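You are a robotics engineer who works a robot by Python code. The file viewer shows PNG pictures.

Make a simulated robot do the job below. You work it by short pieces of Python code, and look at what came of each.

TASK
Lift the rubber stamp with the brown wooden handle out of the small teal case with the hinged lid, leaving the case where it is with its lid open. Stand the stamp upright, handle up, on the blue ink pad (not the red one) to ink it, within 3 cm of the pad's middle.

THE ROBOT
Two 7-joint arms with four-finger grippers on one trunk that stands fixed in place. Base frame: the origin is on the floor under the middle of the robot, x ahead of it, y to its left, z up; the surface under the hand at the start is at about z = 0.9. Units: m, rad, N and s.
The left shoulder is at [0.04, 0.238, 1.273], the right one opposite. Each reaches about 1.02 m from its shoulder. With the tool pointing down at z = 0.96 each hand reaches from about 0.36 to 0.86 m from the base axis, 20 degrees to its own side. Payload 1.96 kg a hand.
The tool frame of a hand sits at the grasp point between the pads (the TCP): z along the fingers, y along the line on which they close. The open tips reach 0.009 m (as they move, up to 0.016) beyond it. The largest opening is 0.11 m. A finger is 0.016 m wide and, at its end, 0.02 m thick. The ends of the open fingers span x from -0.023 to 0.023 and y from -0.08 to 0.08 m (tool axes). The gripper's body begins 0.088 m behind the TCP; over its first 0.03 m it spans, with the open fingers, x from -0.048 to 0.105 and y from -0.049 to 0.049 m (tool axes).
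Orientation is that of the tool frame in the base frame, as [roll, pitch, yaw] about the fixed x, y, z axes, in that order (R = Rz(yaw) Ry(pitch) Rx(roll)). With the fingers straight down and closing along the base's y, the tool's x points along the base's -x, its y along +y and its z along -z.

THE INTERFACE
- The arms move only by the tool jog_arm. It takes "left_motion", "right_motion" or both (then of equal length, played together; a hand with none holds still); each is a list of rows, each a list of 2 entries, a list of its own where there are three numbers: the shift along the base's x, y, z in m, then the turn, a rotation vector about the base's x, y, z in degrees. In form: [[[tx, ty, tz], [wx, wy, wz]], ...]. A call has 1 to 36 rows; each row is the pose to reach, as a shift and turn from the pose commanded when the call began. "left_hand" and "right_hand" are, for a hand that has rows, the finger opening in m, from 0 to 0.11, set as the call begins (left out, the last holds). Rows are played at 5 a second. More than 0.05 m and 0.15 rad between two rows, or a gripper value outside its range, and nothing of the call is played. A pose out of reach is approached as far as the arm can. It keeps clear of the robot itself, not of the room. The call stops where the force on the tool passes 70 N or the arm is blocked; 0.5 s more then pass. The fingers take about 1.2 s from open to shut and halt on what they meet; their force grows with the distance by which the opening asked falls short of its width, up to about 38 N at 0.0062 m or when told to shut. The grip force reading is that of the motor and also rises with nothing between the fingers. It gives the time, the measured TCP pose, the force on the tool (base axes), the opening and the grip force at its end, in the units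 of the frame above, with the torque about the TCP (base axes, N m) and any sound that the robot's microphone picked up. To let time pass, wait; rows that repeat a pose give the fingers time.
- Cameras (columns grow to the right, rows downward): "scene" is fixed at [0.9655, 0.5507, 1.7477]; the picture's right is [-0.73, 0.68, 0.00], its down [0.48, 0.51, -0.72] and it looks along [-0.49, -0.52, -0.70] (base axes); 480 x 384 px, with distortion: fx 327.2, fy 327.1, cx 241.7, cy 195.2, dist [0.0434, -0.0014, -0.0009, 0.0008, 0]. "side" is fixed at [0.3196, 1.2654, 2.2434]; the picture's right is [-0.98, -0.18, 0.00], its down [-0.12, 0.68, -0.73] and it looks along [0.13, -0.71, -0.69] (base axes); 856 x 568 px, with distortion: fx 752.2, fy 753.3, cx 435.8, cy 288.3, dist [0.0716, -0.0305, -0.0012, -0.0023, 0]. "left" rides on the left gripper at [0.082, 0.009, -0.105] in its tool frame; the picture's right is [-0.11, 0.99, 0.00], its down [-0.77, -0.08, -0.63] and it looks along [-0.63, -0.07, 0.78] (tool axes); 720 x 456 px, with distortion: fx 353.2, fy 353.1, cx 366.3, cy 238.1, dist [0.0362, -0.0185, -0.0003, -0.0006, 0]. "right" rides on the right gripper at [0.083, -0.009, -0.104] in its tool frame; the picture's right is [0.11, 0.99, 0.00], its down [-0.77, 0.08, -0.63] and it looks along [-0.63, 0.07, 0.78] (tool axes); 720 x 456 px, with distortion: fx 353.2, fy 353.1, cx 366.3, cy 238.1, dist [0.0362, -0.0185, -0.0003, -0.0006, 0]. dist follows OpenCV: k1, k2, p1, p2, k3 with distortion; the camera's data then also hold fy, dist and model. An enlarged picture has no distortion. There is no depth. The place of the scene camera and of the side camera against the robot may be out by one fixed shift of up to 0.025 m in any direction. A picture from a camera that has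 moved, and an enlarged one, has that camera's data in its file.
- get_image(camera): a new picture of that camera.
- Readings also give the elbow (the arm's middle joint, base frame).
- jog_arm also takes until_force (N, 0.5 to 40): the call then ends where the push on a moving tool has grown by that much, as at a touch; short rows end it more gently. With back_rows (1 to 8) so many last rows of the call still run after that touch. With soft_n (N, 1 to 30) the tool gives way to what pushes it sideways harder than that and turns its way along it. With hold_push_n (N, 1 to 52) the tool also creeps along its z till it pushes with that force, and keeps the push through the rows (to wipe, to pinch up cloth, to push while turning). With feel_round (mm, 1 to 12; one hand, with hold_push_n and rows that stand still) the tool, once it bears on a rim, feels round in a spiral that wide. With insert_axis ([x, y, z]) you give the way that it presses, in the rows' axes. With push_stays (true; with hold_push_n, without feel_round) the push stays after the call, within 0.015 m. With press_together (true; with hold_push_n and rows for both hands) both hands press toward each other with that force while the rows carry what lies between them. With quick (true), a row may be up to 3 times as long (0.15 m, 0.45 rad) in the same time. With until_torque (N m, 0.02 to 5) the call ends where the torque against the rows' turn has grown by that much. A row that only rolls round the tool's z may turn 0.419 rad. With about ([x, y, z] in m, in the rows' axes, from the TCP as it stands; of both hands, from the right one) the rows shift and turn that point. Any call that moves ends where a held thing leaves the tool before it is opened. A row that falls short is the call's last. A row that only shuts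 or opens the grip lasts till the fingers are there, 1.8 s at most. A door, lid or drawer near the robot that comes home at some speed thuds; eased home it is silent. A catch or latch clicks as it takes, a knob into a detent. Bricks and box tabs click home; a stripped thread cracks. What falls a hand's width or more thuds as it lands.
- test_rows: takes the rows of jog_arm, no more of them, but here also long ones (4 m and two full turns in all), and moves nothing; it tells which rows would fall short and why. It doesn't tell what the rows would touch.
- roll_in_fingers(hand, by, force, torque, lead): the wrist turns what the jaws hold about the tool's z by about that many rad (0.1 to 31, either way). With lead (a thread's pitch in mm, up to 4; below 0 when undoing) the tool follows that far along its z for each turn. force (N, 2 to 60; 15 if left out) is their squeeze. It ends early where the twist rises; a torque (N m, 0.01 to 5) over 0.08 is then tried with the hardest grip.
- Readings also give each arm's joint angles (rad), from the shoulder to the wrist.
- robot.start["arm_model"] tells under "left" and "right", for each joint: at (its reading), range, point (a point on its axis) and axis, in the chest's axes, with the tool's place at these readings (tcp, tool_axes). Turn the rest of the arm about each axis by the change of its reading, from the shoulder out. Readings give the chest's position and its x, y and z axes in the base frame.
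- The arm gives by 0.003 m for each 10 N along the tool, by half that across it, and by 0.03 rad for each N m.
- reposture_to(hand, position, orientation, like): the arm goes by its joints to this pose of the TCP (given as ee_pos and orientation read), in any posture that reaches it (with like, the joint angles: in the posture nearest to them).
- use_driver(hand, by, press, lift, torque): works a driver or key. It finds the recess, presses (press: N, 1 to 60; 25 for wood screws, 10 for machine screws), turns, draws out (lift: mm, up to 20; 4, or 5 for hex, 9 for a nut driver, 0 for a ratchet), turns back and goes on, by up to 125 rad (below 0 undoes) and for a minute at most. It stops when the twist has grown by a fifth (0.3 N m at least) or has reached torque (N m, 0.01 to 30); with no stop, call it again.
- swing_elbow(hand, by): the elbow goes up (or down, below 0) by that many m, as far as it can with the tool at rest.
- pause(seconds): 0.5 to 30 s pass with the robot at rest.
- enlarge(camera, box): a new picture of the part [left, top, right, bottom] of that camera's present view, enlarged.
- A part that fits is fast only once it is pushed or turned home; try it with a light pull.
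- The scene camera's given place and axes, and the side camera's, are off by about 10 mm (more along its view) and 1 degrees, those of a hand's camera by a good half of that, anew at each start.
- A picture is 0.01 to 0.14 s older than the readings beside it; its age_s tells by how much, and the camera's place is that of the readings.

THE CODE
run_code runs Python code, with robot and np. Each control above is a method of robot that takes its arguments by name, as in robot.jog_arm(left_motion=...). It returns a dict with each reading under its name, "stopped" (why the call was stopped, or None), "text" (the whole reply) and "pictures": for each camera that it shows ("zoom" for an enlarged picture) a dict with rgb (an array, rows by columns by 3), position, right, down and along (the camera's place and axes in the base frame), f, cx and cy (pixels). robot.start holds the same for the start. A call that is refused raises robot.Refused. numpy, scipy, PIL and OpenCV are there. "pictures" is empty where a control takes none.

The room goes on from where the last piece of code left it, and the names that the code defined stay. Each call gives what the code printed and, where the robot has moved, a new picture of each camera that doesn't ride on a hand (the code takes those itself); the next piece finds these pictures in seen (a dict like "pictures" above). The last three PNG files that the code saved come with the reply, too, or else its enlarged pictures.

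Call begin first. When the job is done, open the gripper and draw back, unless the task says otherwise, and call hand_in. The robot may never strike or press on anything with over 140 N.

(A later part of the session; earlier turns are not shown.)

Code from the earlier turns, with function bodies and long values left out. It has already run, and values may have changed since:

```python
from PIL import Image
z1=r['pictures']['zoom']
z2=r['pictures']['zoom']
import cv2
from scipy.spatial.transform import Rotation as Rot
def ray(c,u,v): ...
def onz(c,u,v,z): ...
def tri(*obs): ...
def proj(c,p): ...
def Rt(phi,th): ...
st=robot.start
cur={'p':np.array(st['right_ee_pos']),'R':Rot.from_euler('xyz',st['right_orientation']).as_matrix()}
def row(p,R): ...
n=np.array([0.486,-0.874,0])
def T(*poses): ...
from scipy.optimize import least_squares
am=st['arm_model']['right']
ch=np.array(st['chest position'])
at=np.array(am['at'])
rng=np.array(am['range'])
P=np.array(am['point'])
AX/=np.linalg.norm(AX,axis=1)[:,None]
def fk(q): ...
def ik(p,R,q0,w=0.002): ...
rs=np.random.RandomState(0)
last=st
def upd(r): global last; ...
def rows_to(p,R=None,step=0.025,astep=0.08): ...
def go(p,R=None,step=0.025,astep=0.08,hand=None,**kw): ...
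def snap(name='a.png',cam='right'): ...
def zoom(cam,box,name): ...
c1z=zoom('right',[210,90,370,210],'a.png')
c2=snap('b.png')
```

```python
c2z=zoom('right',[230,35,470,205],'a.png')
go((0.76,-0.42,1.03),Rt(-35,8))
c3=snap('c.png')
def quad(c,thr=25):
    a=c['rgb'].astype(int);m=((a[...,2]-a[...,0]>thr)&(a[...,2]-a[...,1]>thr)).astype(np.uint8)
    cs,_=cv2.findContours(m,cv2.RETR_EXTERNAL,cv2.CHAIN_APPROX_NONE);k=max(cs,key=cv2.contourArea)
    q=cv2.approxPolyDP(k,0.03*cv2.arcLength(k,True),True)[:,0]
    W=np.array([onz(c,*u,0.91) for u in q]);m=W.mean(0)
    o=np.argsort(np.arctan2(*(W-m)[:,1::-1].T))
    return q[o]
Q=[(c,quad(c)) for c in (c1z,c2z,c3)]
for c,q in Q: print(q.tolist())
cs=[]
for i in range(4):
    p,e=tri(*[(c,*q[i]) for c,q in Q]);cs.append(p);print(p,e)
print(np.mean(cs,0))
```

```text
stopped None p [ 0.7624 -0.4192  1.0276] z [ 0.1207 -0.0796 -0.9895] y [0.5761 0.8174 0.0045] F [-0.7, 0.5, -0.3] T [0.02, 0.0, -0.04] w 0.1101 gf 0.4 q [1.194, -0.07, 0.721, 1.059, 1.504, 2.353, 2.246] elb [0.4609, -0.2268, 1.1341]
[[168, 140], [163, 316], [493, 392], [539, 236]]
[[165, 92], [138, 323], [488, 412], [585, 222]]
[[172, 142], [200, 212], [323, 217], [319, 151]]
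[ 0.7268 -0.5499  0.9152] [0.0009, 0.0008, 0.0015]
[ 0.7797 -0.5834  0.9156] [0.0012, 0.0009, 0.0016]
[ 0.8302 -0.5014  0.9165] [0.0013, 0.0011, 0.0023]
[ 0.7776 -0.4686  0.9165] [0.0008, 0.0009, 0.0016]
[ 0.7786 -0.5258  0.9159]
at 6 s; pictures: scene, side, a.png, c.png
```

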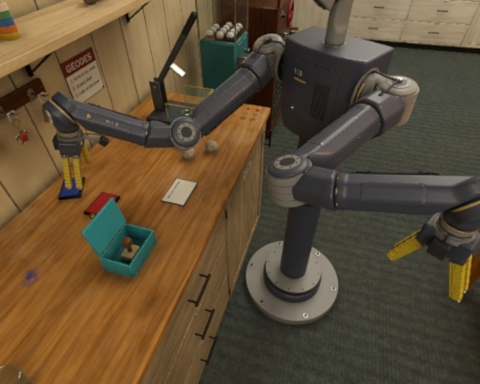

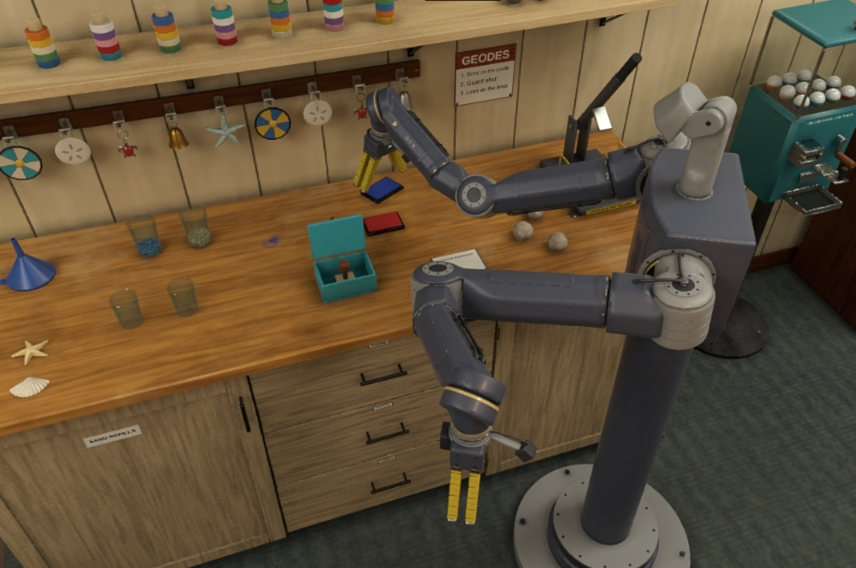

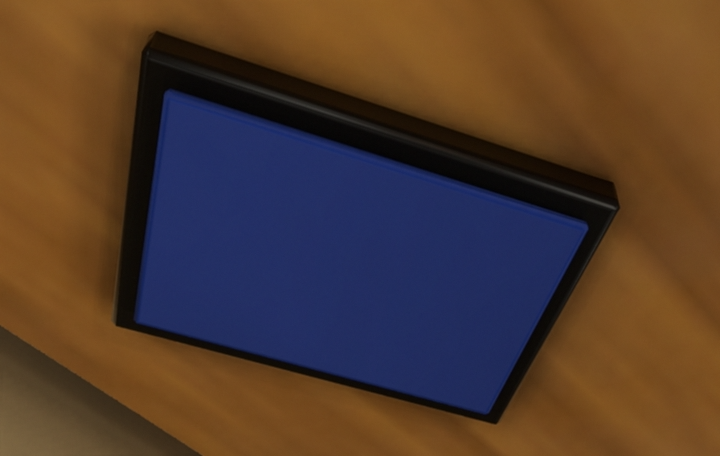

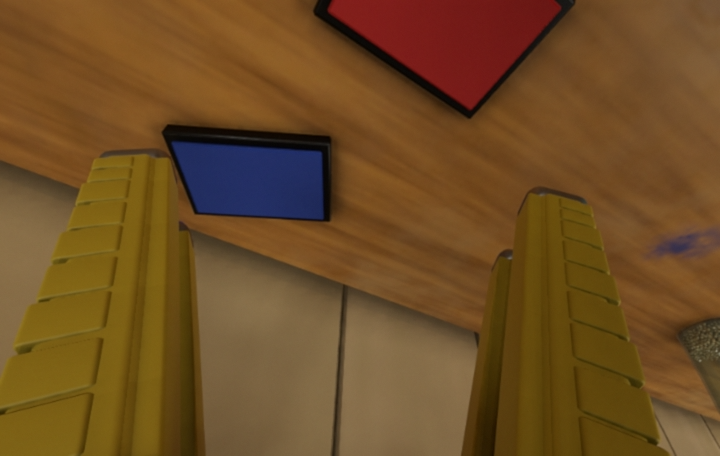

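```python
PAD=np.mean(cs,0)
go((0.72,-0.38,1.13),Rt(-21,20))
go((0.72,-0.22,1.2),Rt(-15,25))
qa=np.array(last['right_joint angles'])
pB=np.array((0.72,-0.16,1.2));RB=Rt(-35,25)
qb,e=ik(pB,RB,np.array([1.5,0.1,-1.4,1.2,1.6,-1.95,2.0]));print(qb,e)
for s in np.linspace(0,1,11):
    p,R,pts=fk(qa+(qb-qa)*s);print(round(s,1),p,'n',round(p@n,2),'elb',pts[3],'wr',pts[5])
```

```text
stopped None p [ 0.7184 -0.3815  1.1327] z [ 0.3211 -0.1204 -0.9394] y [0.3526 0.9358 0.0006] F [-0.3, -0.4, 0.2] T [0.03, -0.02, 0.0] w 0.1101 gf 0.1 q [1.236, -0.279, 0.775, 1.515, 1.278, 2.449, 1.7] elb [0.4561, -0.1415, 1.1533]
stopped None p [ 0.7209 -0.2194  1.1991] z [ 0.4096 -0.1171 -0.9047] y [ 0.2663  0.9639 -0.0042] F [-0.4, -0.3, -0.4] T [-0.01, -0.06, 0.01] w 0.1101 gf 0.0 q [1.185, -0.408, 0.422, 1.583, 1.038, 2.859, 1.569] elb [0.435, -0.0754, 1.1453]
[ 1.7825  0.4169 -1.5612  1.4753  2.0513 -2.1304  2.3574] 5.79160498590399e-06
0.0 [ 0.7208 -0.2204  1.2004] n 0.54 elb [ 0.433  -0.0758  1.1469] wr [ 0.6274 -0.1936  1.4065]
0.1 [ 0.715  -0.3041  1.3212] n 0.61 elb [ 0.4501 -0.1044  1.1693] wr [ 0.6097 -0.1662  1.469 ]
0.2 [ 0.6966 -0.3325  1.4867] n 0.63 elb [ 0.4636 -0.1333  1.1926] wr [ 0.5899 -0.133   1.5138]
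0.3 [ 0.6604 -0.277   1.6506] n 0.56 elb [ 0.4737 -0.1626  1.2163] wr [ 0.5723 -0.098   1.5406]
0.4 [ 0.6179 -0.1454  1.756 ] n 0.43 elb [ 0.4803 -0.1925  1.2399] wr [ 0.5605 -0.0653  1.5505]
0.5 [0.5897 0.0183 1.7638] n 0.27 elb [ 0.4837 -0.2231  1.2631] wr [ 0.5567 -0.0389  1.5457]
0.6 [0.5917 0.1518 1.6725] n 0.15 elb [ 0.4837 -0.2545  1.2855] wr [ 0.5618 -0.0227  1.529 ]
0.7 [0.6235 0.2026 1.5185] n 0.13 elb [ 0.4803 -0.2868  1.3069] wr [ 0.5752 -0.0196  1.5037]
0.8 [0.6684 0.1507 1.3582] n 0.19 elb [ 0.4734 -0.3198  1.327 ] wr [ 0.5949 -0.0318  1.4732]
0.9 [0.7048 0.0148 1.2431] n 0.33 elb [ 0.463  -0.3536  1.3454] wr [ 0.6181 -0.0602  1.4401]
1.0 [ 0.72 -0.16  1.2 ] n 0.49 elb [ 0.449  -0.3879  1.362 ] wr [ 0.6412 -0.1048  1.4066]
at 9 s; pictures: scene, side
```

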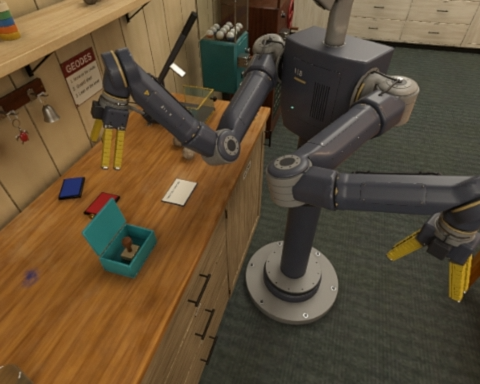

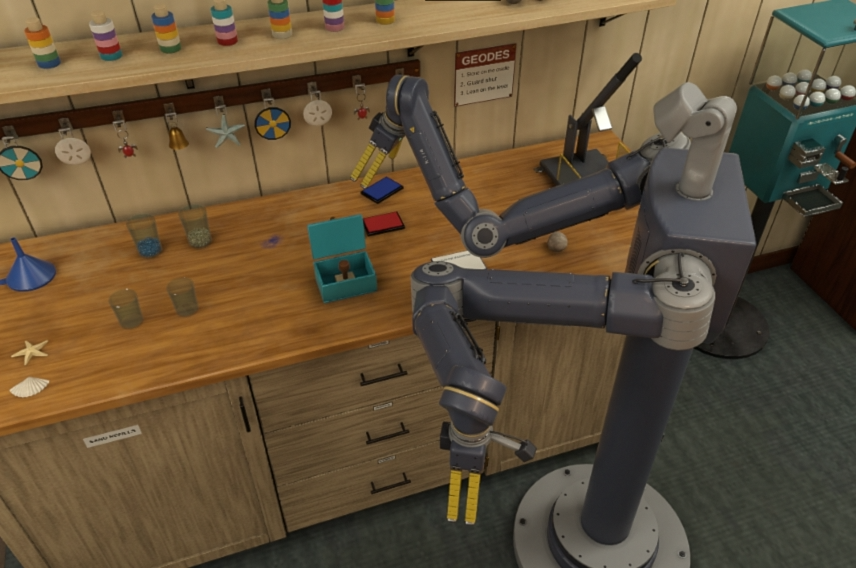

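```python
go((0.76,-0.10,1.2),Rt(0,40),hand=0.06)
qa=np.array(last['right_joint angles'])
pB=np.array((0.76,-0.08,1.2));RB=Rt(-10,40)
qb,e=ik(pB,RB,np.array([1.4,0.1,-1.0,1.2,1.3,-1.8,1.7]));print(qb,e)
try:
    r=robot.reposture_to(hand='right',position=list(map(float,pB)),orientation=list(map(float,Rot.from_matrix(RB).as_euler('xyz'))),like=list(map(float,qb)))
    upd(r);print(r['text'])
except robot.Refused as ex:
    print('refused',ex)
```

```text
stopped None p [ 0.7612 -0.1012  1.2027] z [ 0.6388  0.0033 -0.7693] y [-0.0066  1.     -0.0012] F [0.0, -0.8, -0.4] T [0.04, 0.0, 0.02] w 0.0613 gf 2.7 q [1.047, -0.291, -0.007, 1.595, 1.834, 2.543, 2.121] elb [0.4252, -0.1116, 1.0904]
[ 1.4871  0.304  -1.1643  1.5468  1.5362 -2.167   1.9419] 6.2610092054052825e-06
stopped None p [ 0.7597 -0.0799  1.2003] z [ 0.6308 -0.106  -0.7687] y [0.1681 0.9858 0.002 ] F [-0.8, -0.7, 0.1] T [0.04, 0.01, 0.02] w 0.0613 gf 3.0 q [1.492, 0.307, -1.171, 1.546, 1.541, -2.157, 1.936] elb [0.4708, -0.342, 1.2535]
t: 20.1
left_ee_pos: [0.3737, 0.5486, 1.1044]
left_orientation: [3.141, 0.0, 3.141]
left_wrist_force: [-0.7, 0.3, -0.4]
left_torque: [0.03, 0.02, -0.01]
left_grip_width: 0.1099
left_gripper_force: 0.1
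left_joint angles: [1.475, -0.079, 1.306, 2.087, 0.665, 2.332, 0.278]
left_elbow: [0.4789, 0.2327, 1.2372]
right_ee_pos: [0.7597, -0.0799, 1.2003]
right_orientation: [3.139, 0.694, 2.971]
right_wrist_force: [-0.8, -0.7, 0.1]
right_torque: [0.04, 0.01, 0.02]
right_grip_width: 0.0613
right_gripper_force: 3.0
right_joint angles: [1.492, 0.307, -1.171, 1.546, 1.541, -2.157, 1.936]
right_elbow: [0.4708, -0.342, 1.2535]
chest position: [0.0003, -0.0008, 1.2738]
chest axes: [[1.0, 0.0, 0.0], [0.0, 1.0, 0.0001], [0.0, -0.0001, 1.0]]
at 20 s; pictures: scene, side
```

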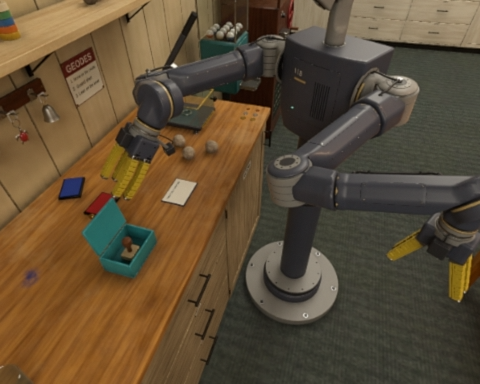

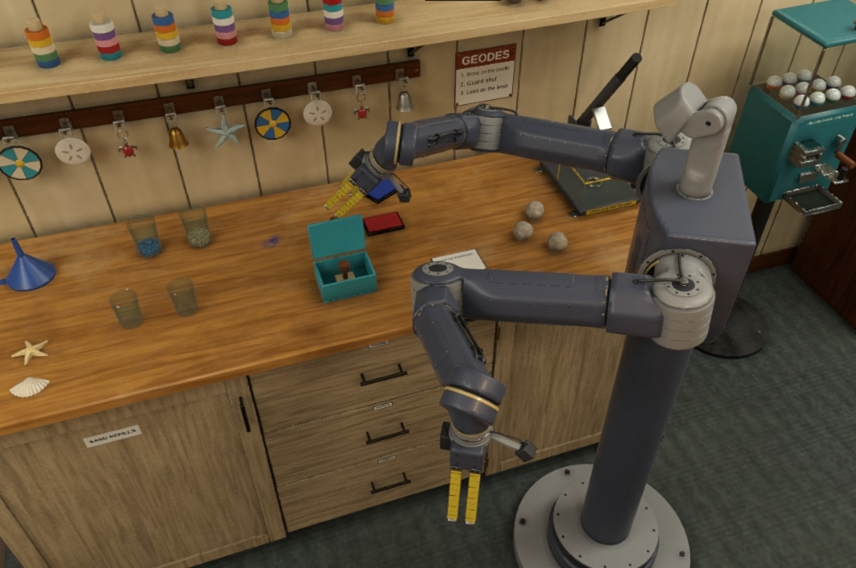

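```python
go((0.74,-0.05,1.16),Rt(-50,20),hand=0.09)
d1=snap('a.png')
go((0.75,-0.05,1.06),Rt(-61,15))
d2=snap('b.png')
T(((0.78,-0.10,1.02),-61,20),((0.78,-0.10,.96),-61,20),((0.78,-0.10,1.02),-61,20),((0.76,-0.07,1.16),-61,20),((0.75,-0.3,1.16),-45,20),((0.779,-0.526,1.05),-32,20),((0.779,-0.526,.96),-32,20))
```

```text
stopped None p [ 0.7403 -0.051   1.1598] z [ 0.2217 -0.2665 -0.938 ] y [ 0.768   0.6404 -0.0004] F [-0.4, 0.0, 0.0] T [0.04, -0.04, -0.01] w 0.0905 gf 1.1 q [1.639, 0.115, -1.4, 1.117, 2.086, -2.36, 2.681] elb [0.4819, -0.2558, 1.3077]
stopped None p [ 0.7516 -0.0502  1.0589] z [ 0.1192 -0.2301 -0.9658] y [ 0.875   0.484  -0.0073] F [0.4, 0.1, 0.0] T [-0.01, -0.04, -0.02] w 0.0905 gf 1.0 q [1.499, 0.08, -1.382, 0.984, 1.96, -2.229, 2.709] elb [0.4828, -0.2408, 1.2478]
every row is in reach
at 24 s; pictures: scene, side, a.png, b.png
```

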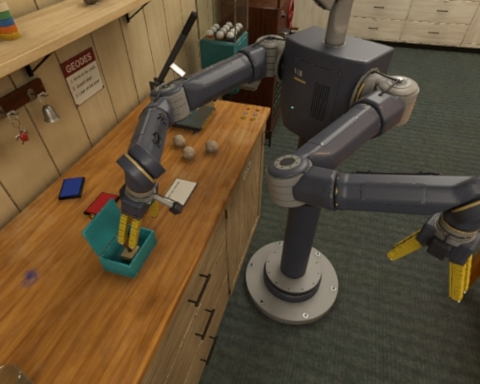

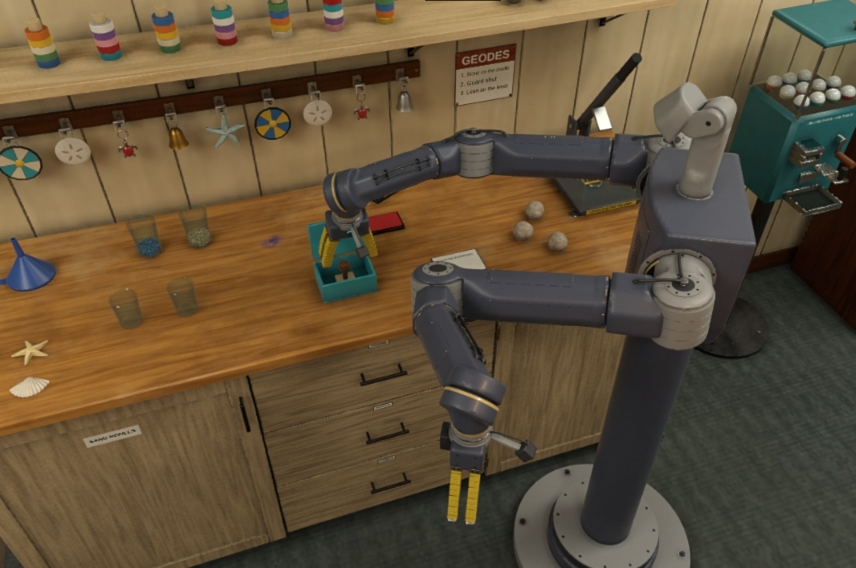

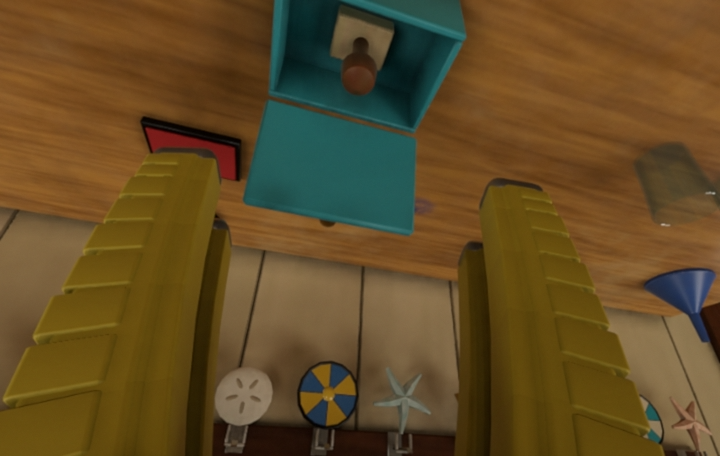

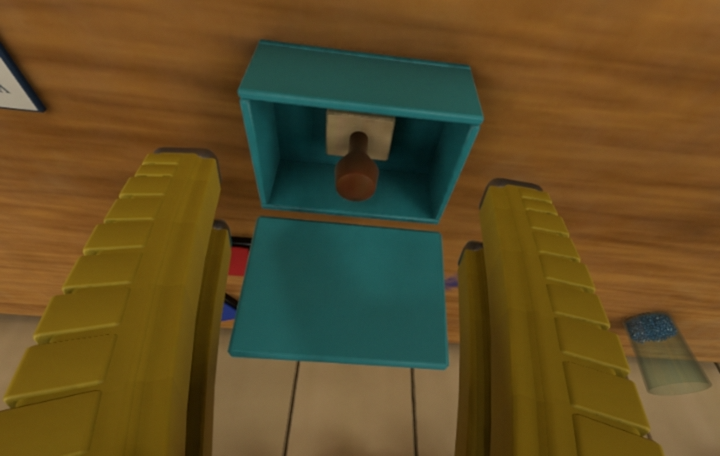

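```python
d2z=zoom('right',[240,70,490,230],'a.png')
go((0.755,-0.057,1.015),Rt(-61,20))
d3=snap('b.png')
print(proj(d3,(0.78,-0.10,0.97)))
u,v=proj(d3,(0.78,-0.10,0.955))
d3z=zoom('right',[int(u-110),int(v-80),int(u+110),int(v+60)],'c.png')
```

```text
stopped None p [ 0.7526 -0.0567  1.0165] z [ 0.1706 -0.2943 -0.9404] y [0.8748 0.4845 0.0071] F [0.3, -0.3, -0.8] T [0.0, -0.03, -0.01] w 0.0905 gf 0.8 q [1.442, 0.084, -1.428, 1.018, 1.824, -2.168, 2.707] elb [0.4814, -0.2436, 1.2219]
[363.6824 213.911 ]
at 25 s; pictures: scene, side, a.png, b.png, c.png
```

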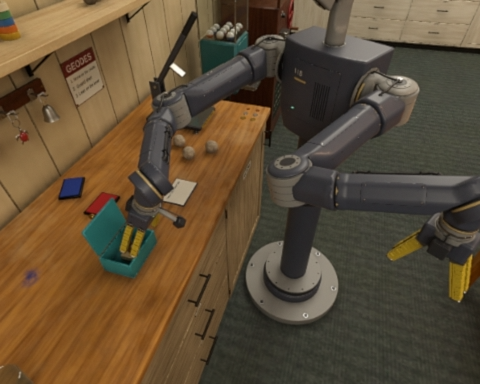

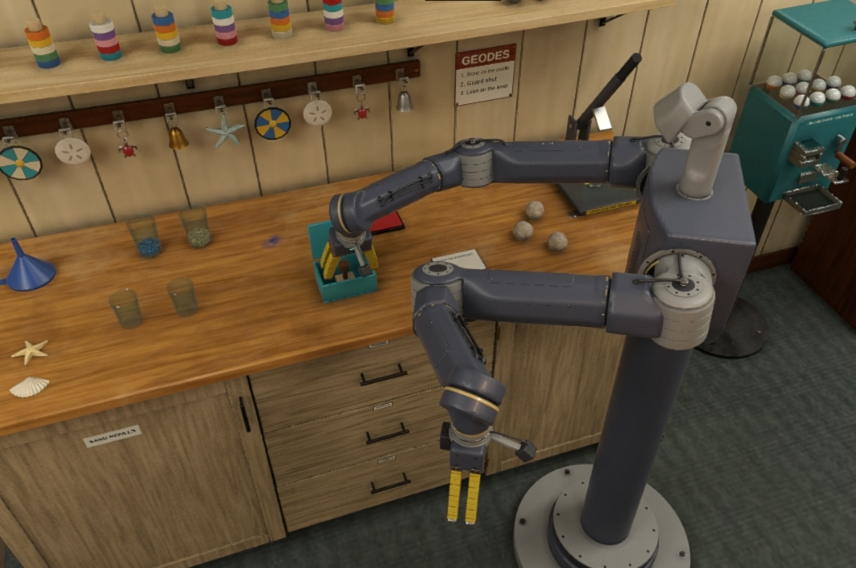

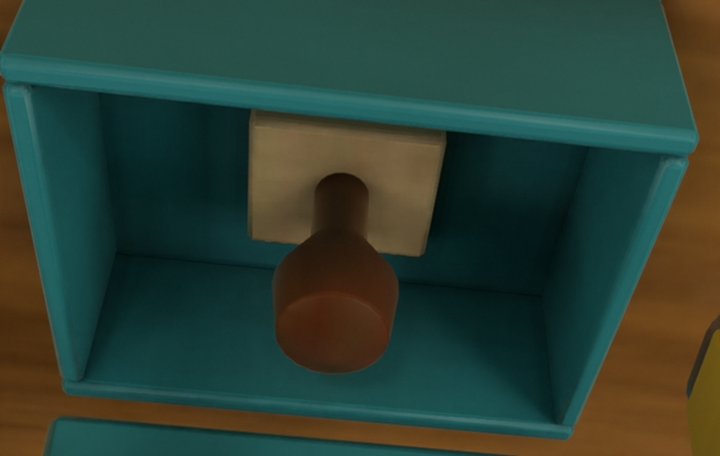

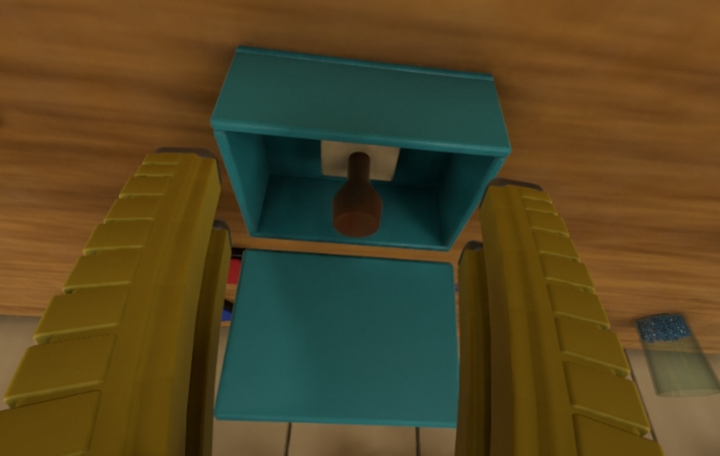

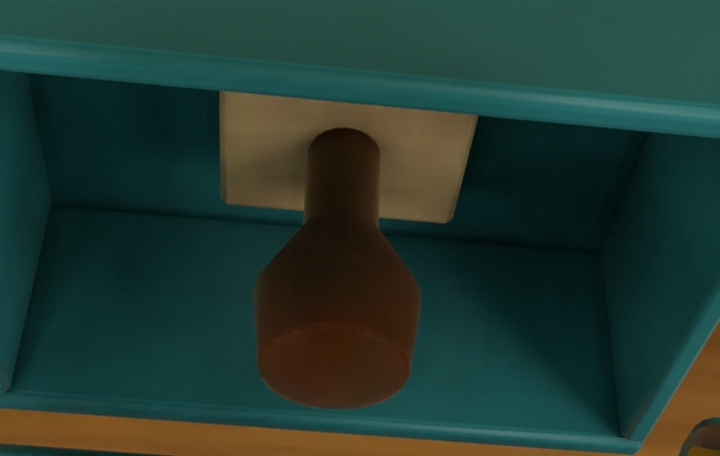

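```python
K,e=tri((d2z,331,333),(d3z,334,366),(d1,357,80));print('knob top',K,e)
print('rim FR',*tri((d1,270,95),(d2,263,207),(d3,249,236)))
print('rim FL',*tri((d1,415,131),(d2,437,222),(d3,449,250)))
print('rim NL',*tri((d1,465,38),(d2,482,120),(d3,509,152)))
print('rim NR',*tri((d2,239,94),(d3,212,125)))
print('lid R',*tri((d1,245,202),(d2,230,354),(d3,216,416)))
print('lid L',*tri((d1,413,234),(d2,448,367),(d3,461,426)))
print('base FR',*tri((d2z,252,238),(d3z,226,203),(d1,331,55)))
print('base FL',*tri((d2z,422,255),(d3z,449,222),(d1,381,68)))
print('stem foot',*tri((d2z,341,197),(d3z,344,152)))
print('bottom NL',*tri((d2,470,67),(d3,493,76)))
print('bottom NR',*tri((d2,259,41),(d3,237,46)))
dist=(K-np.array([0,0,.008])-d3z['position'])@d3z['along'];print('knob dia',166*dist/d3z['f'])
for dz in (0,.005,.01,.015,.02,.025,.03,.04,.05): print(dz,proj(d3z,K-[0,0,dz]))
```

```text
knob top [ 0.7766 -0.1043  0.9764] [0.0009, 0.0012, 0.0006]
rim FR [ 0.7396 -0.1794  0.9615] [0.001, 0.0006, 0.0005]
rim FL [ 0.8583 -0.1103  0.9624] [0.0006, 0.0014, 0.0009]
rim NL [ 0.8155 -0.0292  0.9584] [0.0001, 0.0007, 0.0008]
rim NR [ 0.6932 -0.1009  0.9554] [0.0006, 0.0006]
lid R [ 0.7467 -0.1904  1.0701] [0.0005, 0.0012, 0.0008]
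lid L [ 0.8671 -0.1231  1.0701] [0.0002, 0.001, 0.0008]
base FR [ 0.7654 -0.1304  0.9273] [0.0009, 0.0007, 0.0003]
base FL [ 0.8033 -0.1048  0.931 ] [0.0012, 0.0008, 0.0004]
stem foot [ 0.7804 -0.1103  0.9199] [0.0009, 0.0009]
bottom NL [ 0.8147 -0.0277  0.9023] [0.0008, 0.0008]
bottom NR [ 0.6919 -0.1044  0.8884] [0.0005, 0.0005]
knob dia 0.029048240273827117
0 [326.8205 366.6544]
0.005 [328.1812 342.5868]
0.01 [329.5074 319.1311]
0.015 [330.8002 296.2644]
0.02 [332.061  273.9646]
0.025 [333.2909 252.2111]
0.03 [334.4911 230.9838]
0.04 [336.8064 190.0339]
0.05 [339.0147 150.9741]
at 25 s; pictures: none, as the robot has not moved
```

```python
for th in (5,8,10,12):
    print(th,end=' ');T(((0.7766,-0.1043,1.02),-61,th),((0.7766,-0.1043,.96),-61,th),((0.7766,-0.1043,1.06),-61,th),((0.75,-0.07,1.08),-61,th),((0.64,-0.13,1.08),-61,th),((0.68,-0.3,1.06),-45,th),((0.779,-0.526,1.03),-32,th),((0.779,-0.526,.96),-32,th))
RG=Rt(-60.5,10)
G=np.array([K[0],K[1],0.964])
go(G-RG[:,2]*0.045,RG,step=0.01,hand=0.055)
e1=robot.get_image(camera='right')['pictures']['right']
im=e1['rgb'].copy()
for x in (-0.023,-0.007,0.007,0.023):
    for y in (-0.0275,0.0275):
        u=proj(e1,cur['p']+cur['R']@np.array([x,y,0.012]));cv2.circle(im,tuple(np.round(u).astype(int).tolist()),2,(255,0,0),-1)
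u=proj(e1,K);cv2.circle(im,tuple(np.round(u).astype(int).tolist()),2,(0,255,0),-1)
Image.fromarray(im).resize((1440,912)).save('a.png')
zoom('side',[290,190,400,310],'b.png');zoom('scene',[80,180,180,285],'c.png')
```

```text
5 every row is in reach
8 every row is in reach
10 every row is in reach
12 every row is in reach
stopped None p [ 0.774  -0.0947  1.0078] z [ 0.0824 -0.1534 -0.9847] y [ 0.8715  0.4904 -0.0035] F [0.2, 0.6, -0.4] T [-0.01, 0.0, 0.01] w 0.0563 gf 2.7 q [1.417, 0.136, -1.321, 0.899, 1.847, -2.087, 2.482] elb [0.481, -0.2685, 1.2121]
at 26 s; pictures: scene, side, a.png, b.png, c.png
```

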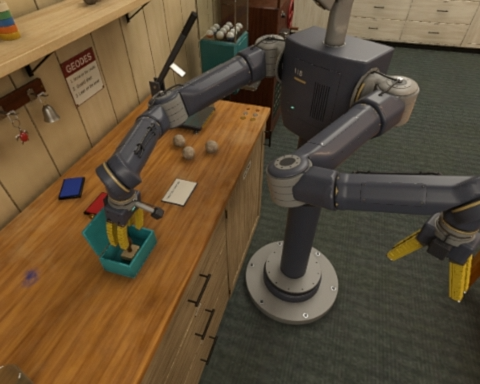

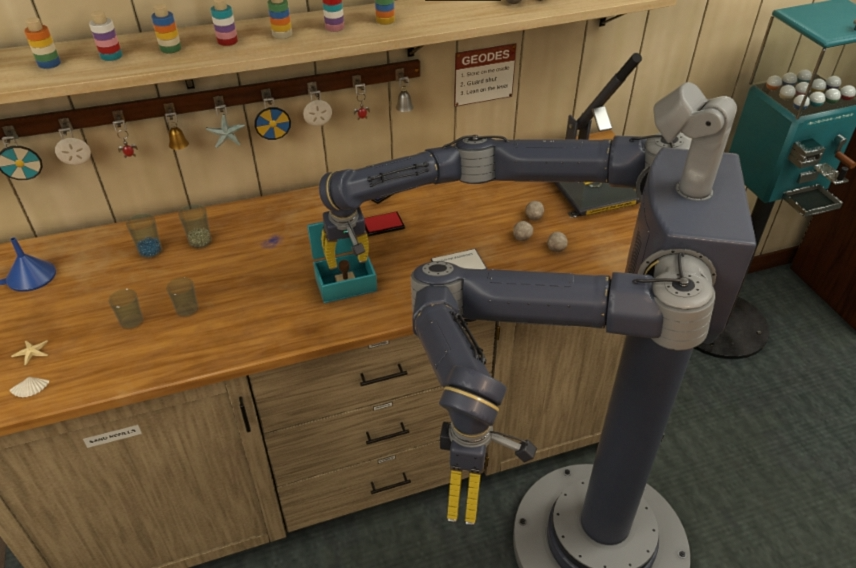

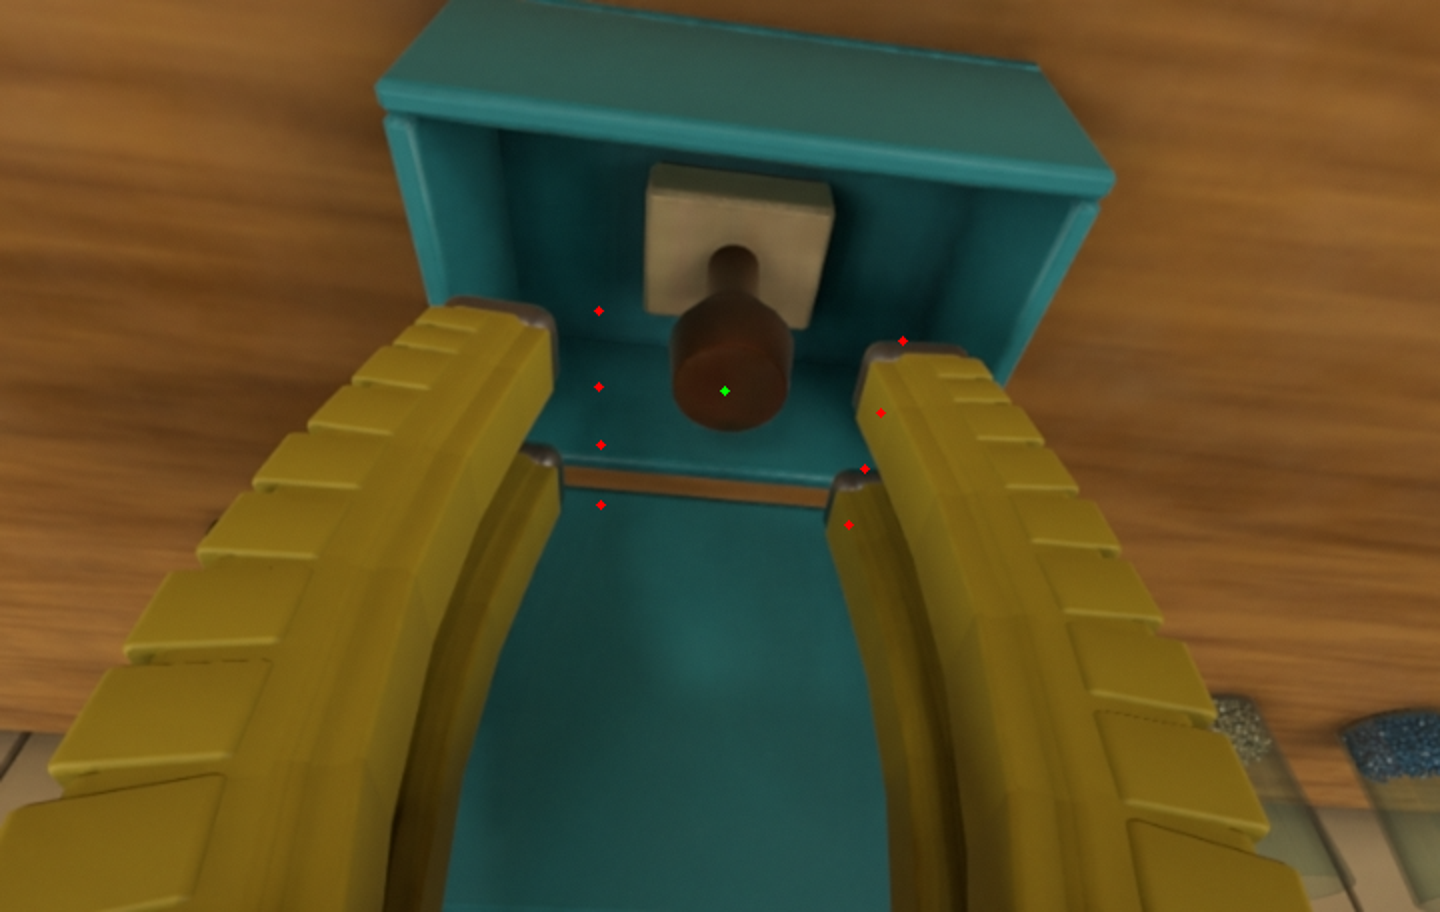

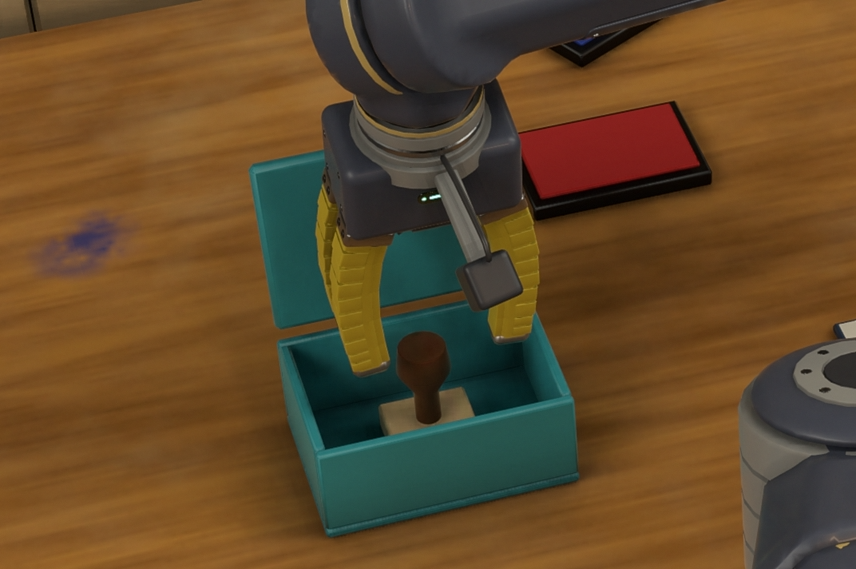

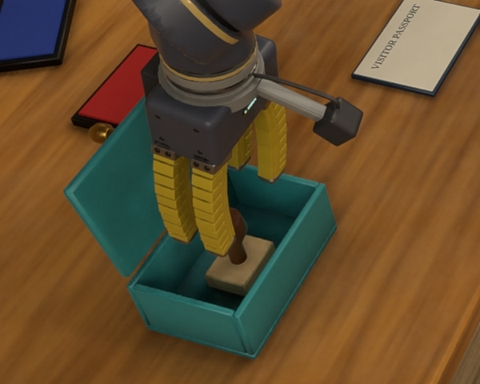

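```python
G=np.array([K[0],K[1],0.968])+RG[:,1]*0.0075
go(G-RG[:,2]*0.025,RG,step=0.008)
go(G,RG,step=0.005,until_force=3)
e2=robot.get_image(camera='right')['pictures']['right']
Image.fromarray(e2['rgb']).resize((1440,912)).save('a.png')
s2=zoom('side',[305,225,385,305],'b.png');sc2=zoom('scene',[90,205,170,280],'c.png')
print(G)
```

```text
stopped None p [ 0.7808 -0.0983  0.9935] z [ 0.0828 -0.1543 -0.9845] y [ 0.8715  0.4904 -0.0035] F [-0.1, 0.5, 1.5] T [-0.03, -0.02, -0.01] w 0.0563 gf 3.2 q [1.4, 0.122, -1.318, 0.853, 1.806, -2.049, 2.433] elb [0.4768, -0.2574, 1.2044]
stopped None p [ 0.7835 -0.0998  0.9665] z [ 0.0919 -0.1469 -0.9849] y [0.8666 0.4989 0.0065] F [0.0, -0.3, 0.2] T [-0.01, 0.01, -0.02] w 0.0563 gf 3.6 q [1.367, 0.119, -1.314, 0.833, 1.747, -1.986, 2.377] elb [0.4771, -0.2595, 1.1882]
[ 0.7831 -0.1006  0.968 ]
at 29 s; pictures: scene, side, a.png, b.png, c.png
```

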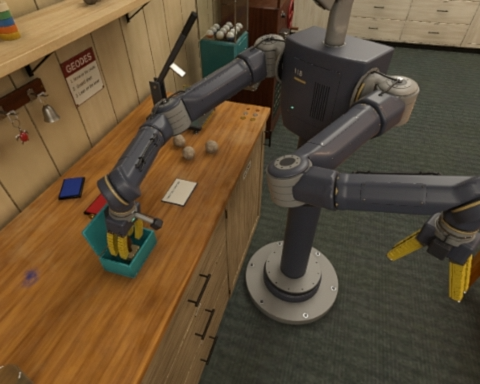

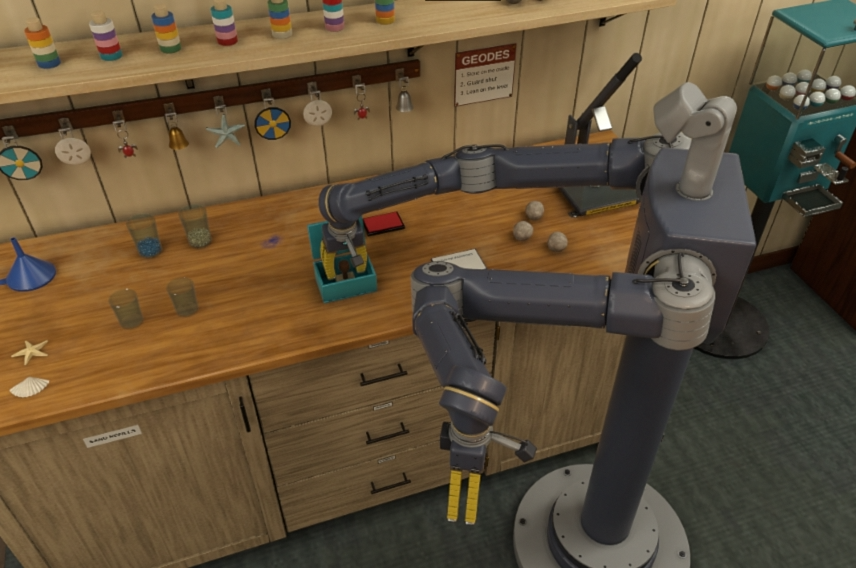

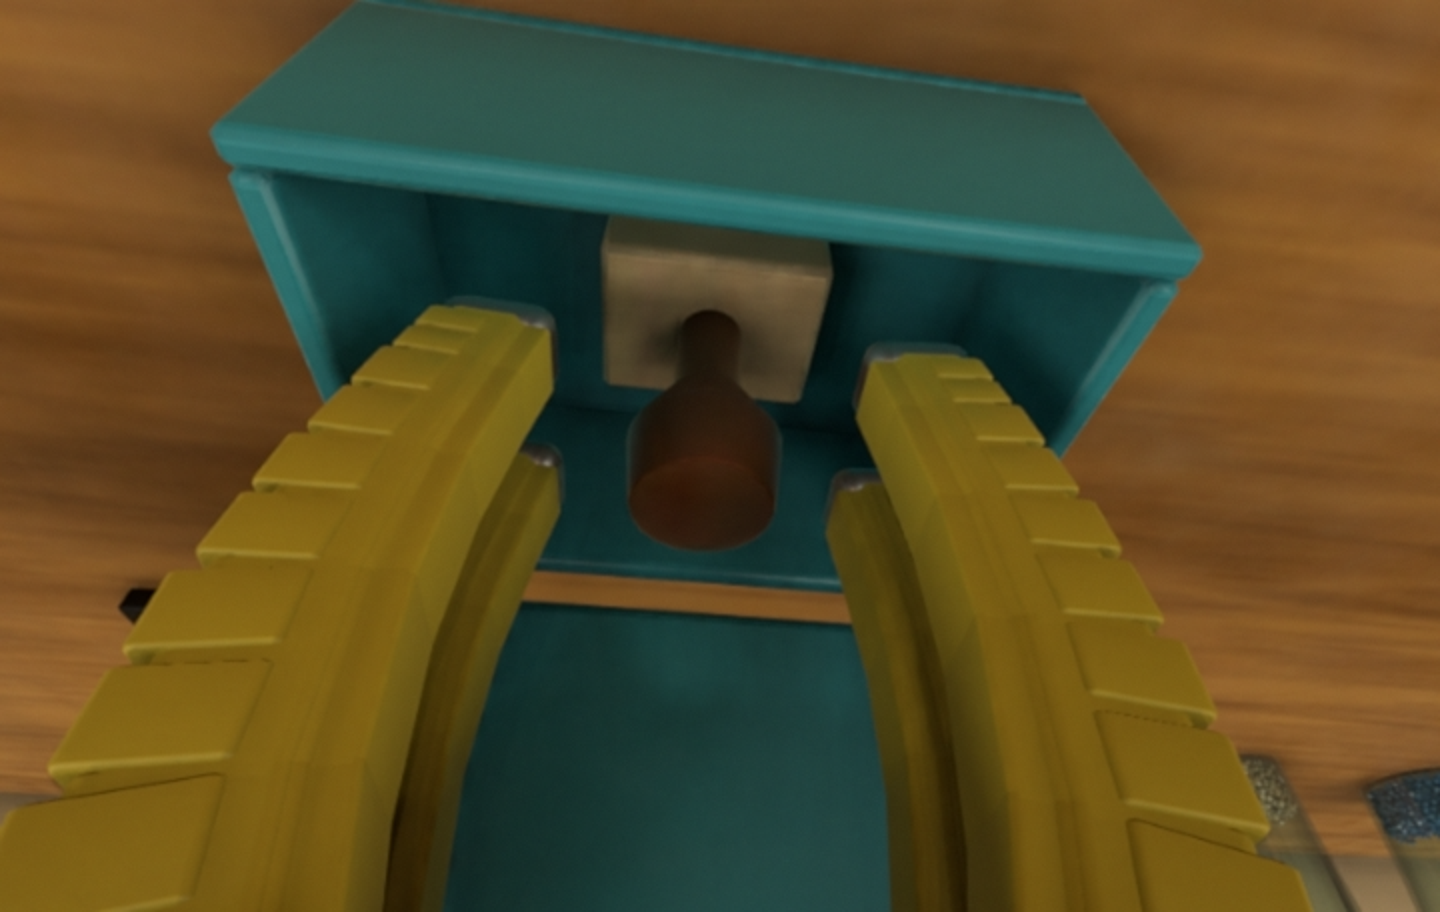

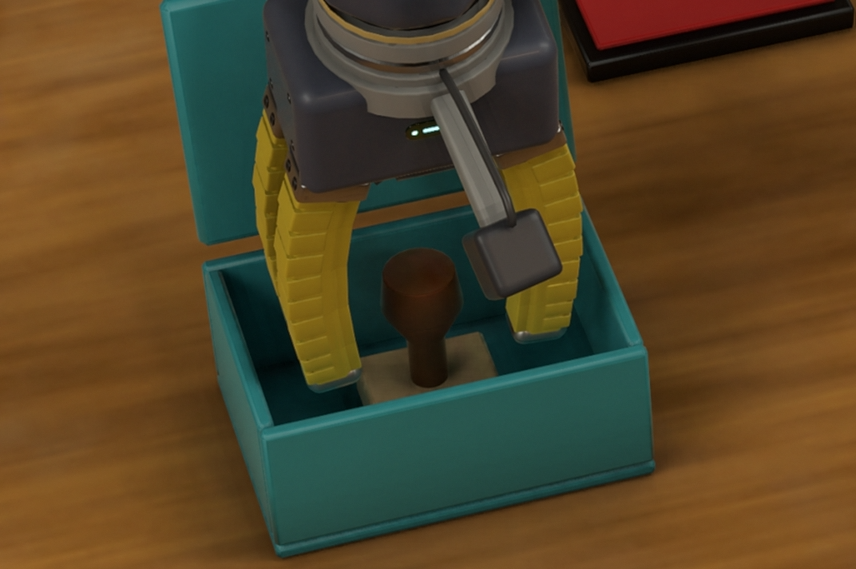

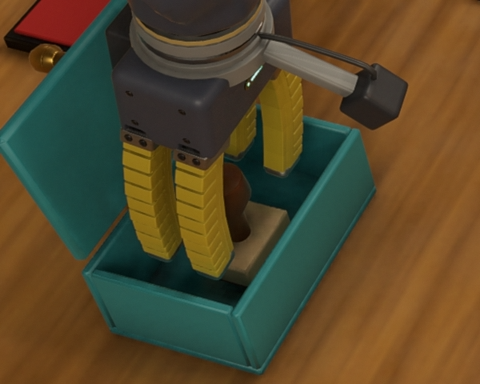

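```python
tl=tri((s2,335,383),(sc2,207,276));tr=tri((s2,541,338),(sc2,281,175));kf=tri((z1,257,241),(z2,305,386));print(tl,tr,kf)
mid=(tl[0]+tr[0])/2
print('knob top rel near tips (tool axes)',cur['R'].T@(kf[0]-mid))
print('fixed-cam offset',mid-(cur['p']+cur['R']@np.array([0.021,0,0.013])))
K2,e=tri((d2z,331,333),(d3z,334,366),(d1,357,80),(e1,366,194),(e2,351.5,251));print(K2,e,cur['R'].T@(K2-cur['p']))
```

```text
(array([ 0.8357, -0.0972,  0.9278]), [0.0079, 0.0079]) (array([ 0.767 , -0.129 ,  0.9328]), [0.0079, 0.0079]) (array([ 0.8045, -0.1131,  0.9732]), [0.0088, 0.0088])
knob top rel near tips (tool axes) [-0.009   0.0029 -0.042 ]
fixed-cam offset [ 0.027  -0.0293 -0.0198]
[ 0.7772 -0.104   0.9759] [0.0016, 0.0006, 0.0011, 0.001, 0.0011] [-0.0021 -0.0075 -0.0093]
at 29 s; pictures: none, as the robot has not moved
```

```python
go(cur['p']-cur['R'][:,0]*0.0015+np.array([0,0,0.0005]),RG,hand=0.038)
upd(robot.jog_arm(right_motion=[[[0,0,0],[0,0,0]]]*2))
snap('a.png')
upd(robot.jog_arm(right_motion=[[[0,0,0],[0,0,0]]]*5,right_hand=0.021))
e3=robot.get_image(camera='right')['pictures']['right']
Image.fromarray(e3['rgb']).resize((1440,912)).save('b.png')
zoom('side',[305,225,385,305],'c.png');
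```

```text
stopped None p [ 0.7838 -0.1013  0.9677] z [ 0.0826 -0.1556 -0.9844] y [ 0.8711  0.4911 -0.0045] F [-0.7, 1.2, 0.7] T [0.0, -0.02, -0.03] w 0.0391 gf 3.7 q [1.37, 0.112, -1.316, 0.815, 1.752, -1.993, 2.381] elb [0.475, -0.2579, 1.1939]
stopped None p [ 0.7838 -0.1013  0.9679] z [ 0.0826 -0.1556 -0.9844] y [ 0.8711  0.4911 -0.0045] F [-0.5, 0.5, 0.1] T [-0.02, -0.01, 0.0] w 0.0391 gf 3.3 q [1.37, 0.112, -1.316, 0.815, 1.752, -1.993, 2.381] elb [0.4745, -0.2556, 1.1932]
stopped None p [ 0.7838 -0.1013  0.9678] z [ 0.0826 -0.1556 -0.9844] y [ 0.8711  0.4911 -0.0045] F [-0.1, 0.7, -0.4] T [-0.03, 0.04, 0.03] w 0.0224 gf 4.0 q [1.37, 0.112, -1.316, 0.815, 1.752, -1.993, 2.381] elb [0.4745, -0.2556, 1.1932]
at 32 s; pictures: scene, side, a.png, b.png, c.png
```

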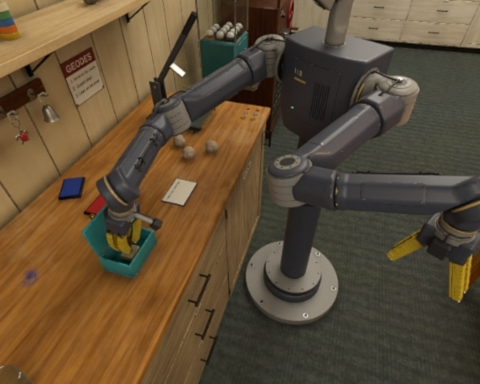

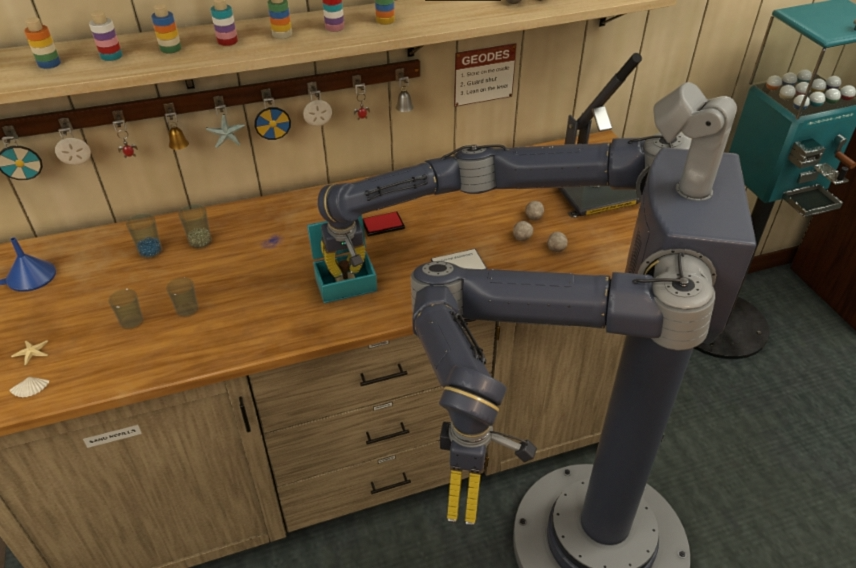

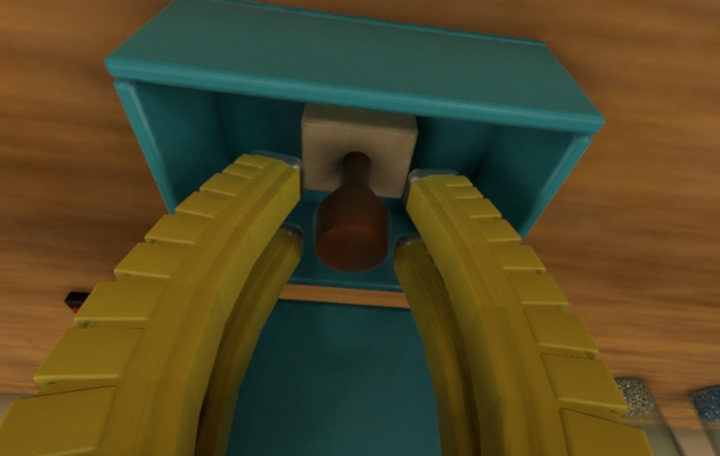

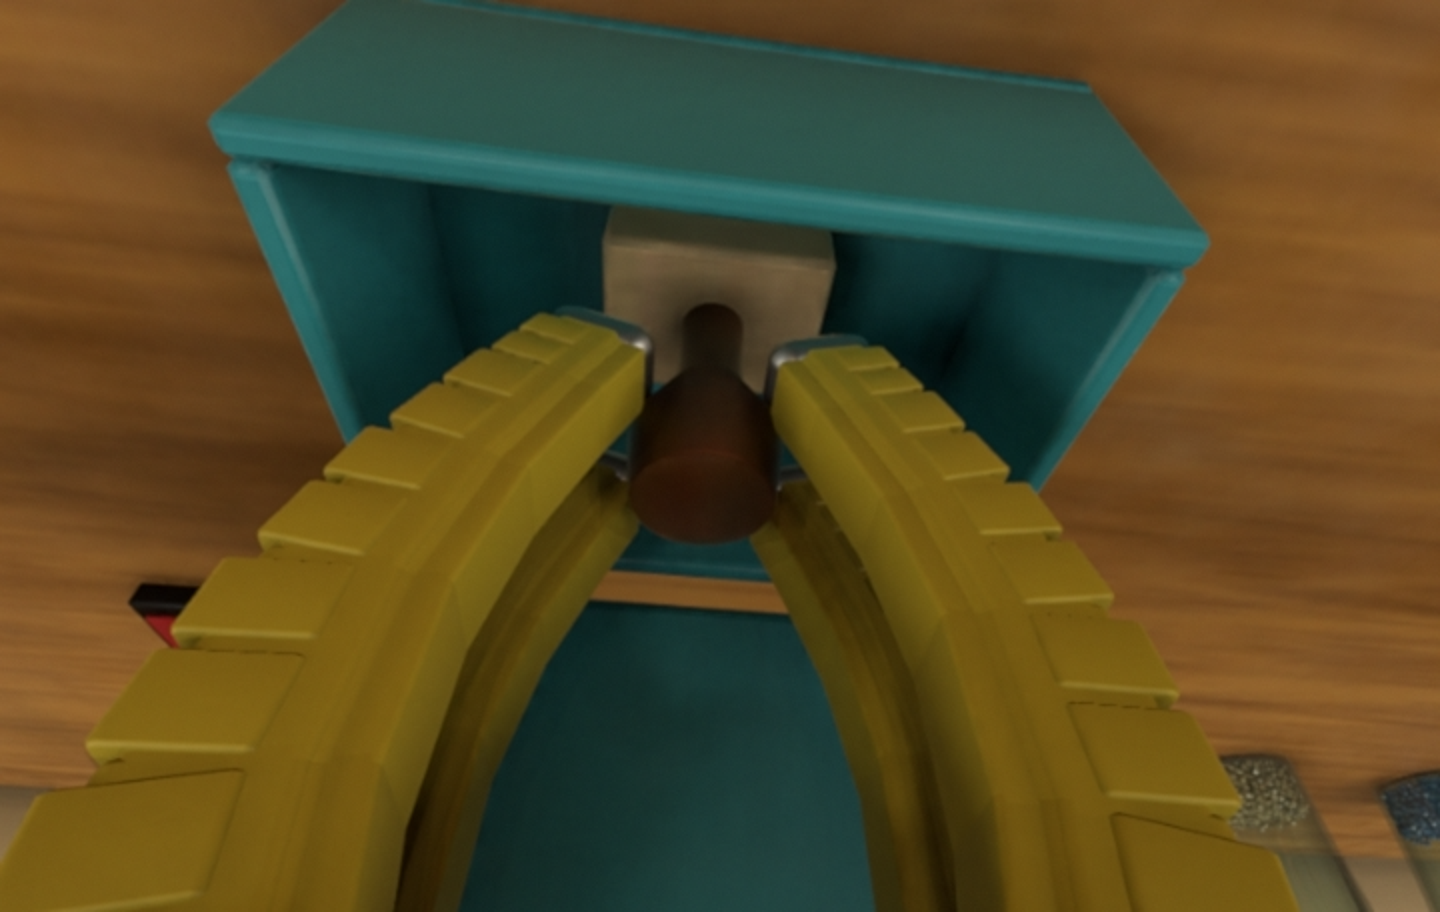

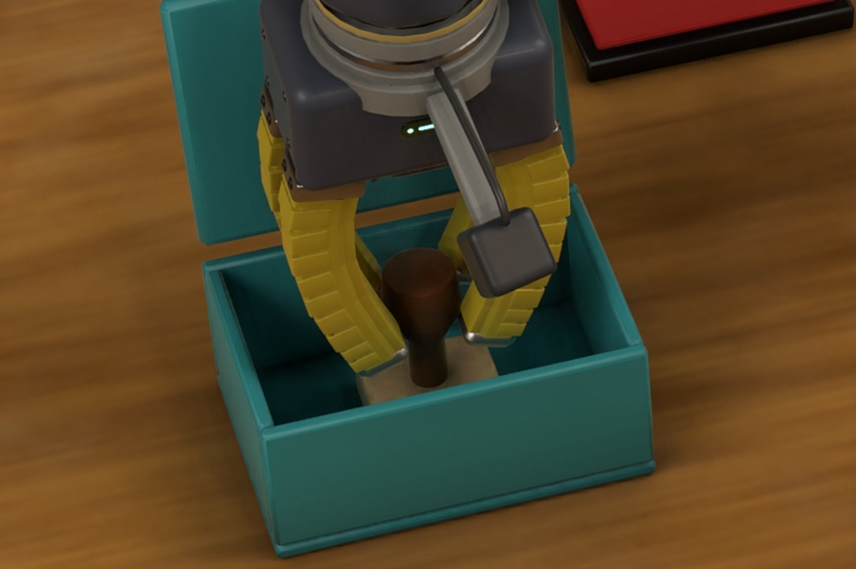

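```python
upd(robot.jog_arm(right_motion=[[[0,0,0],[0,0,0]]]*5,right_hand=0.015))
e4=robot.get_image(camera='right')['pictures']['right']
Image.fromarray(e4['rgb']).resize((1440,912)).save('b.png')
zoom('side',[305,225,385,305],'c.png');
```

```text
stopped None p [ 0.7838 -0.1013  0.9678] z [ 0.0826 -0.1556 -0.9844] y [ 0.8711  0.4911 -0.0045] F [0.6, 0.2, -0.6] T [0.0, -0.03, -0.03] w 0.0162 gf 5.9 q [1.37, 0.112, -1.316, 0.815, 1.752, -1.993, 2.381] elb [0.4775, -0.2563, 1.1901]
at 33 s; pictures: scene, side, b.png, c.png
```

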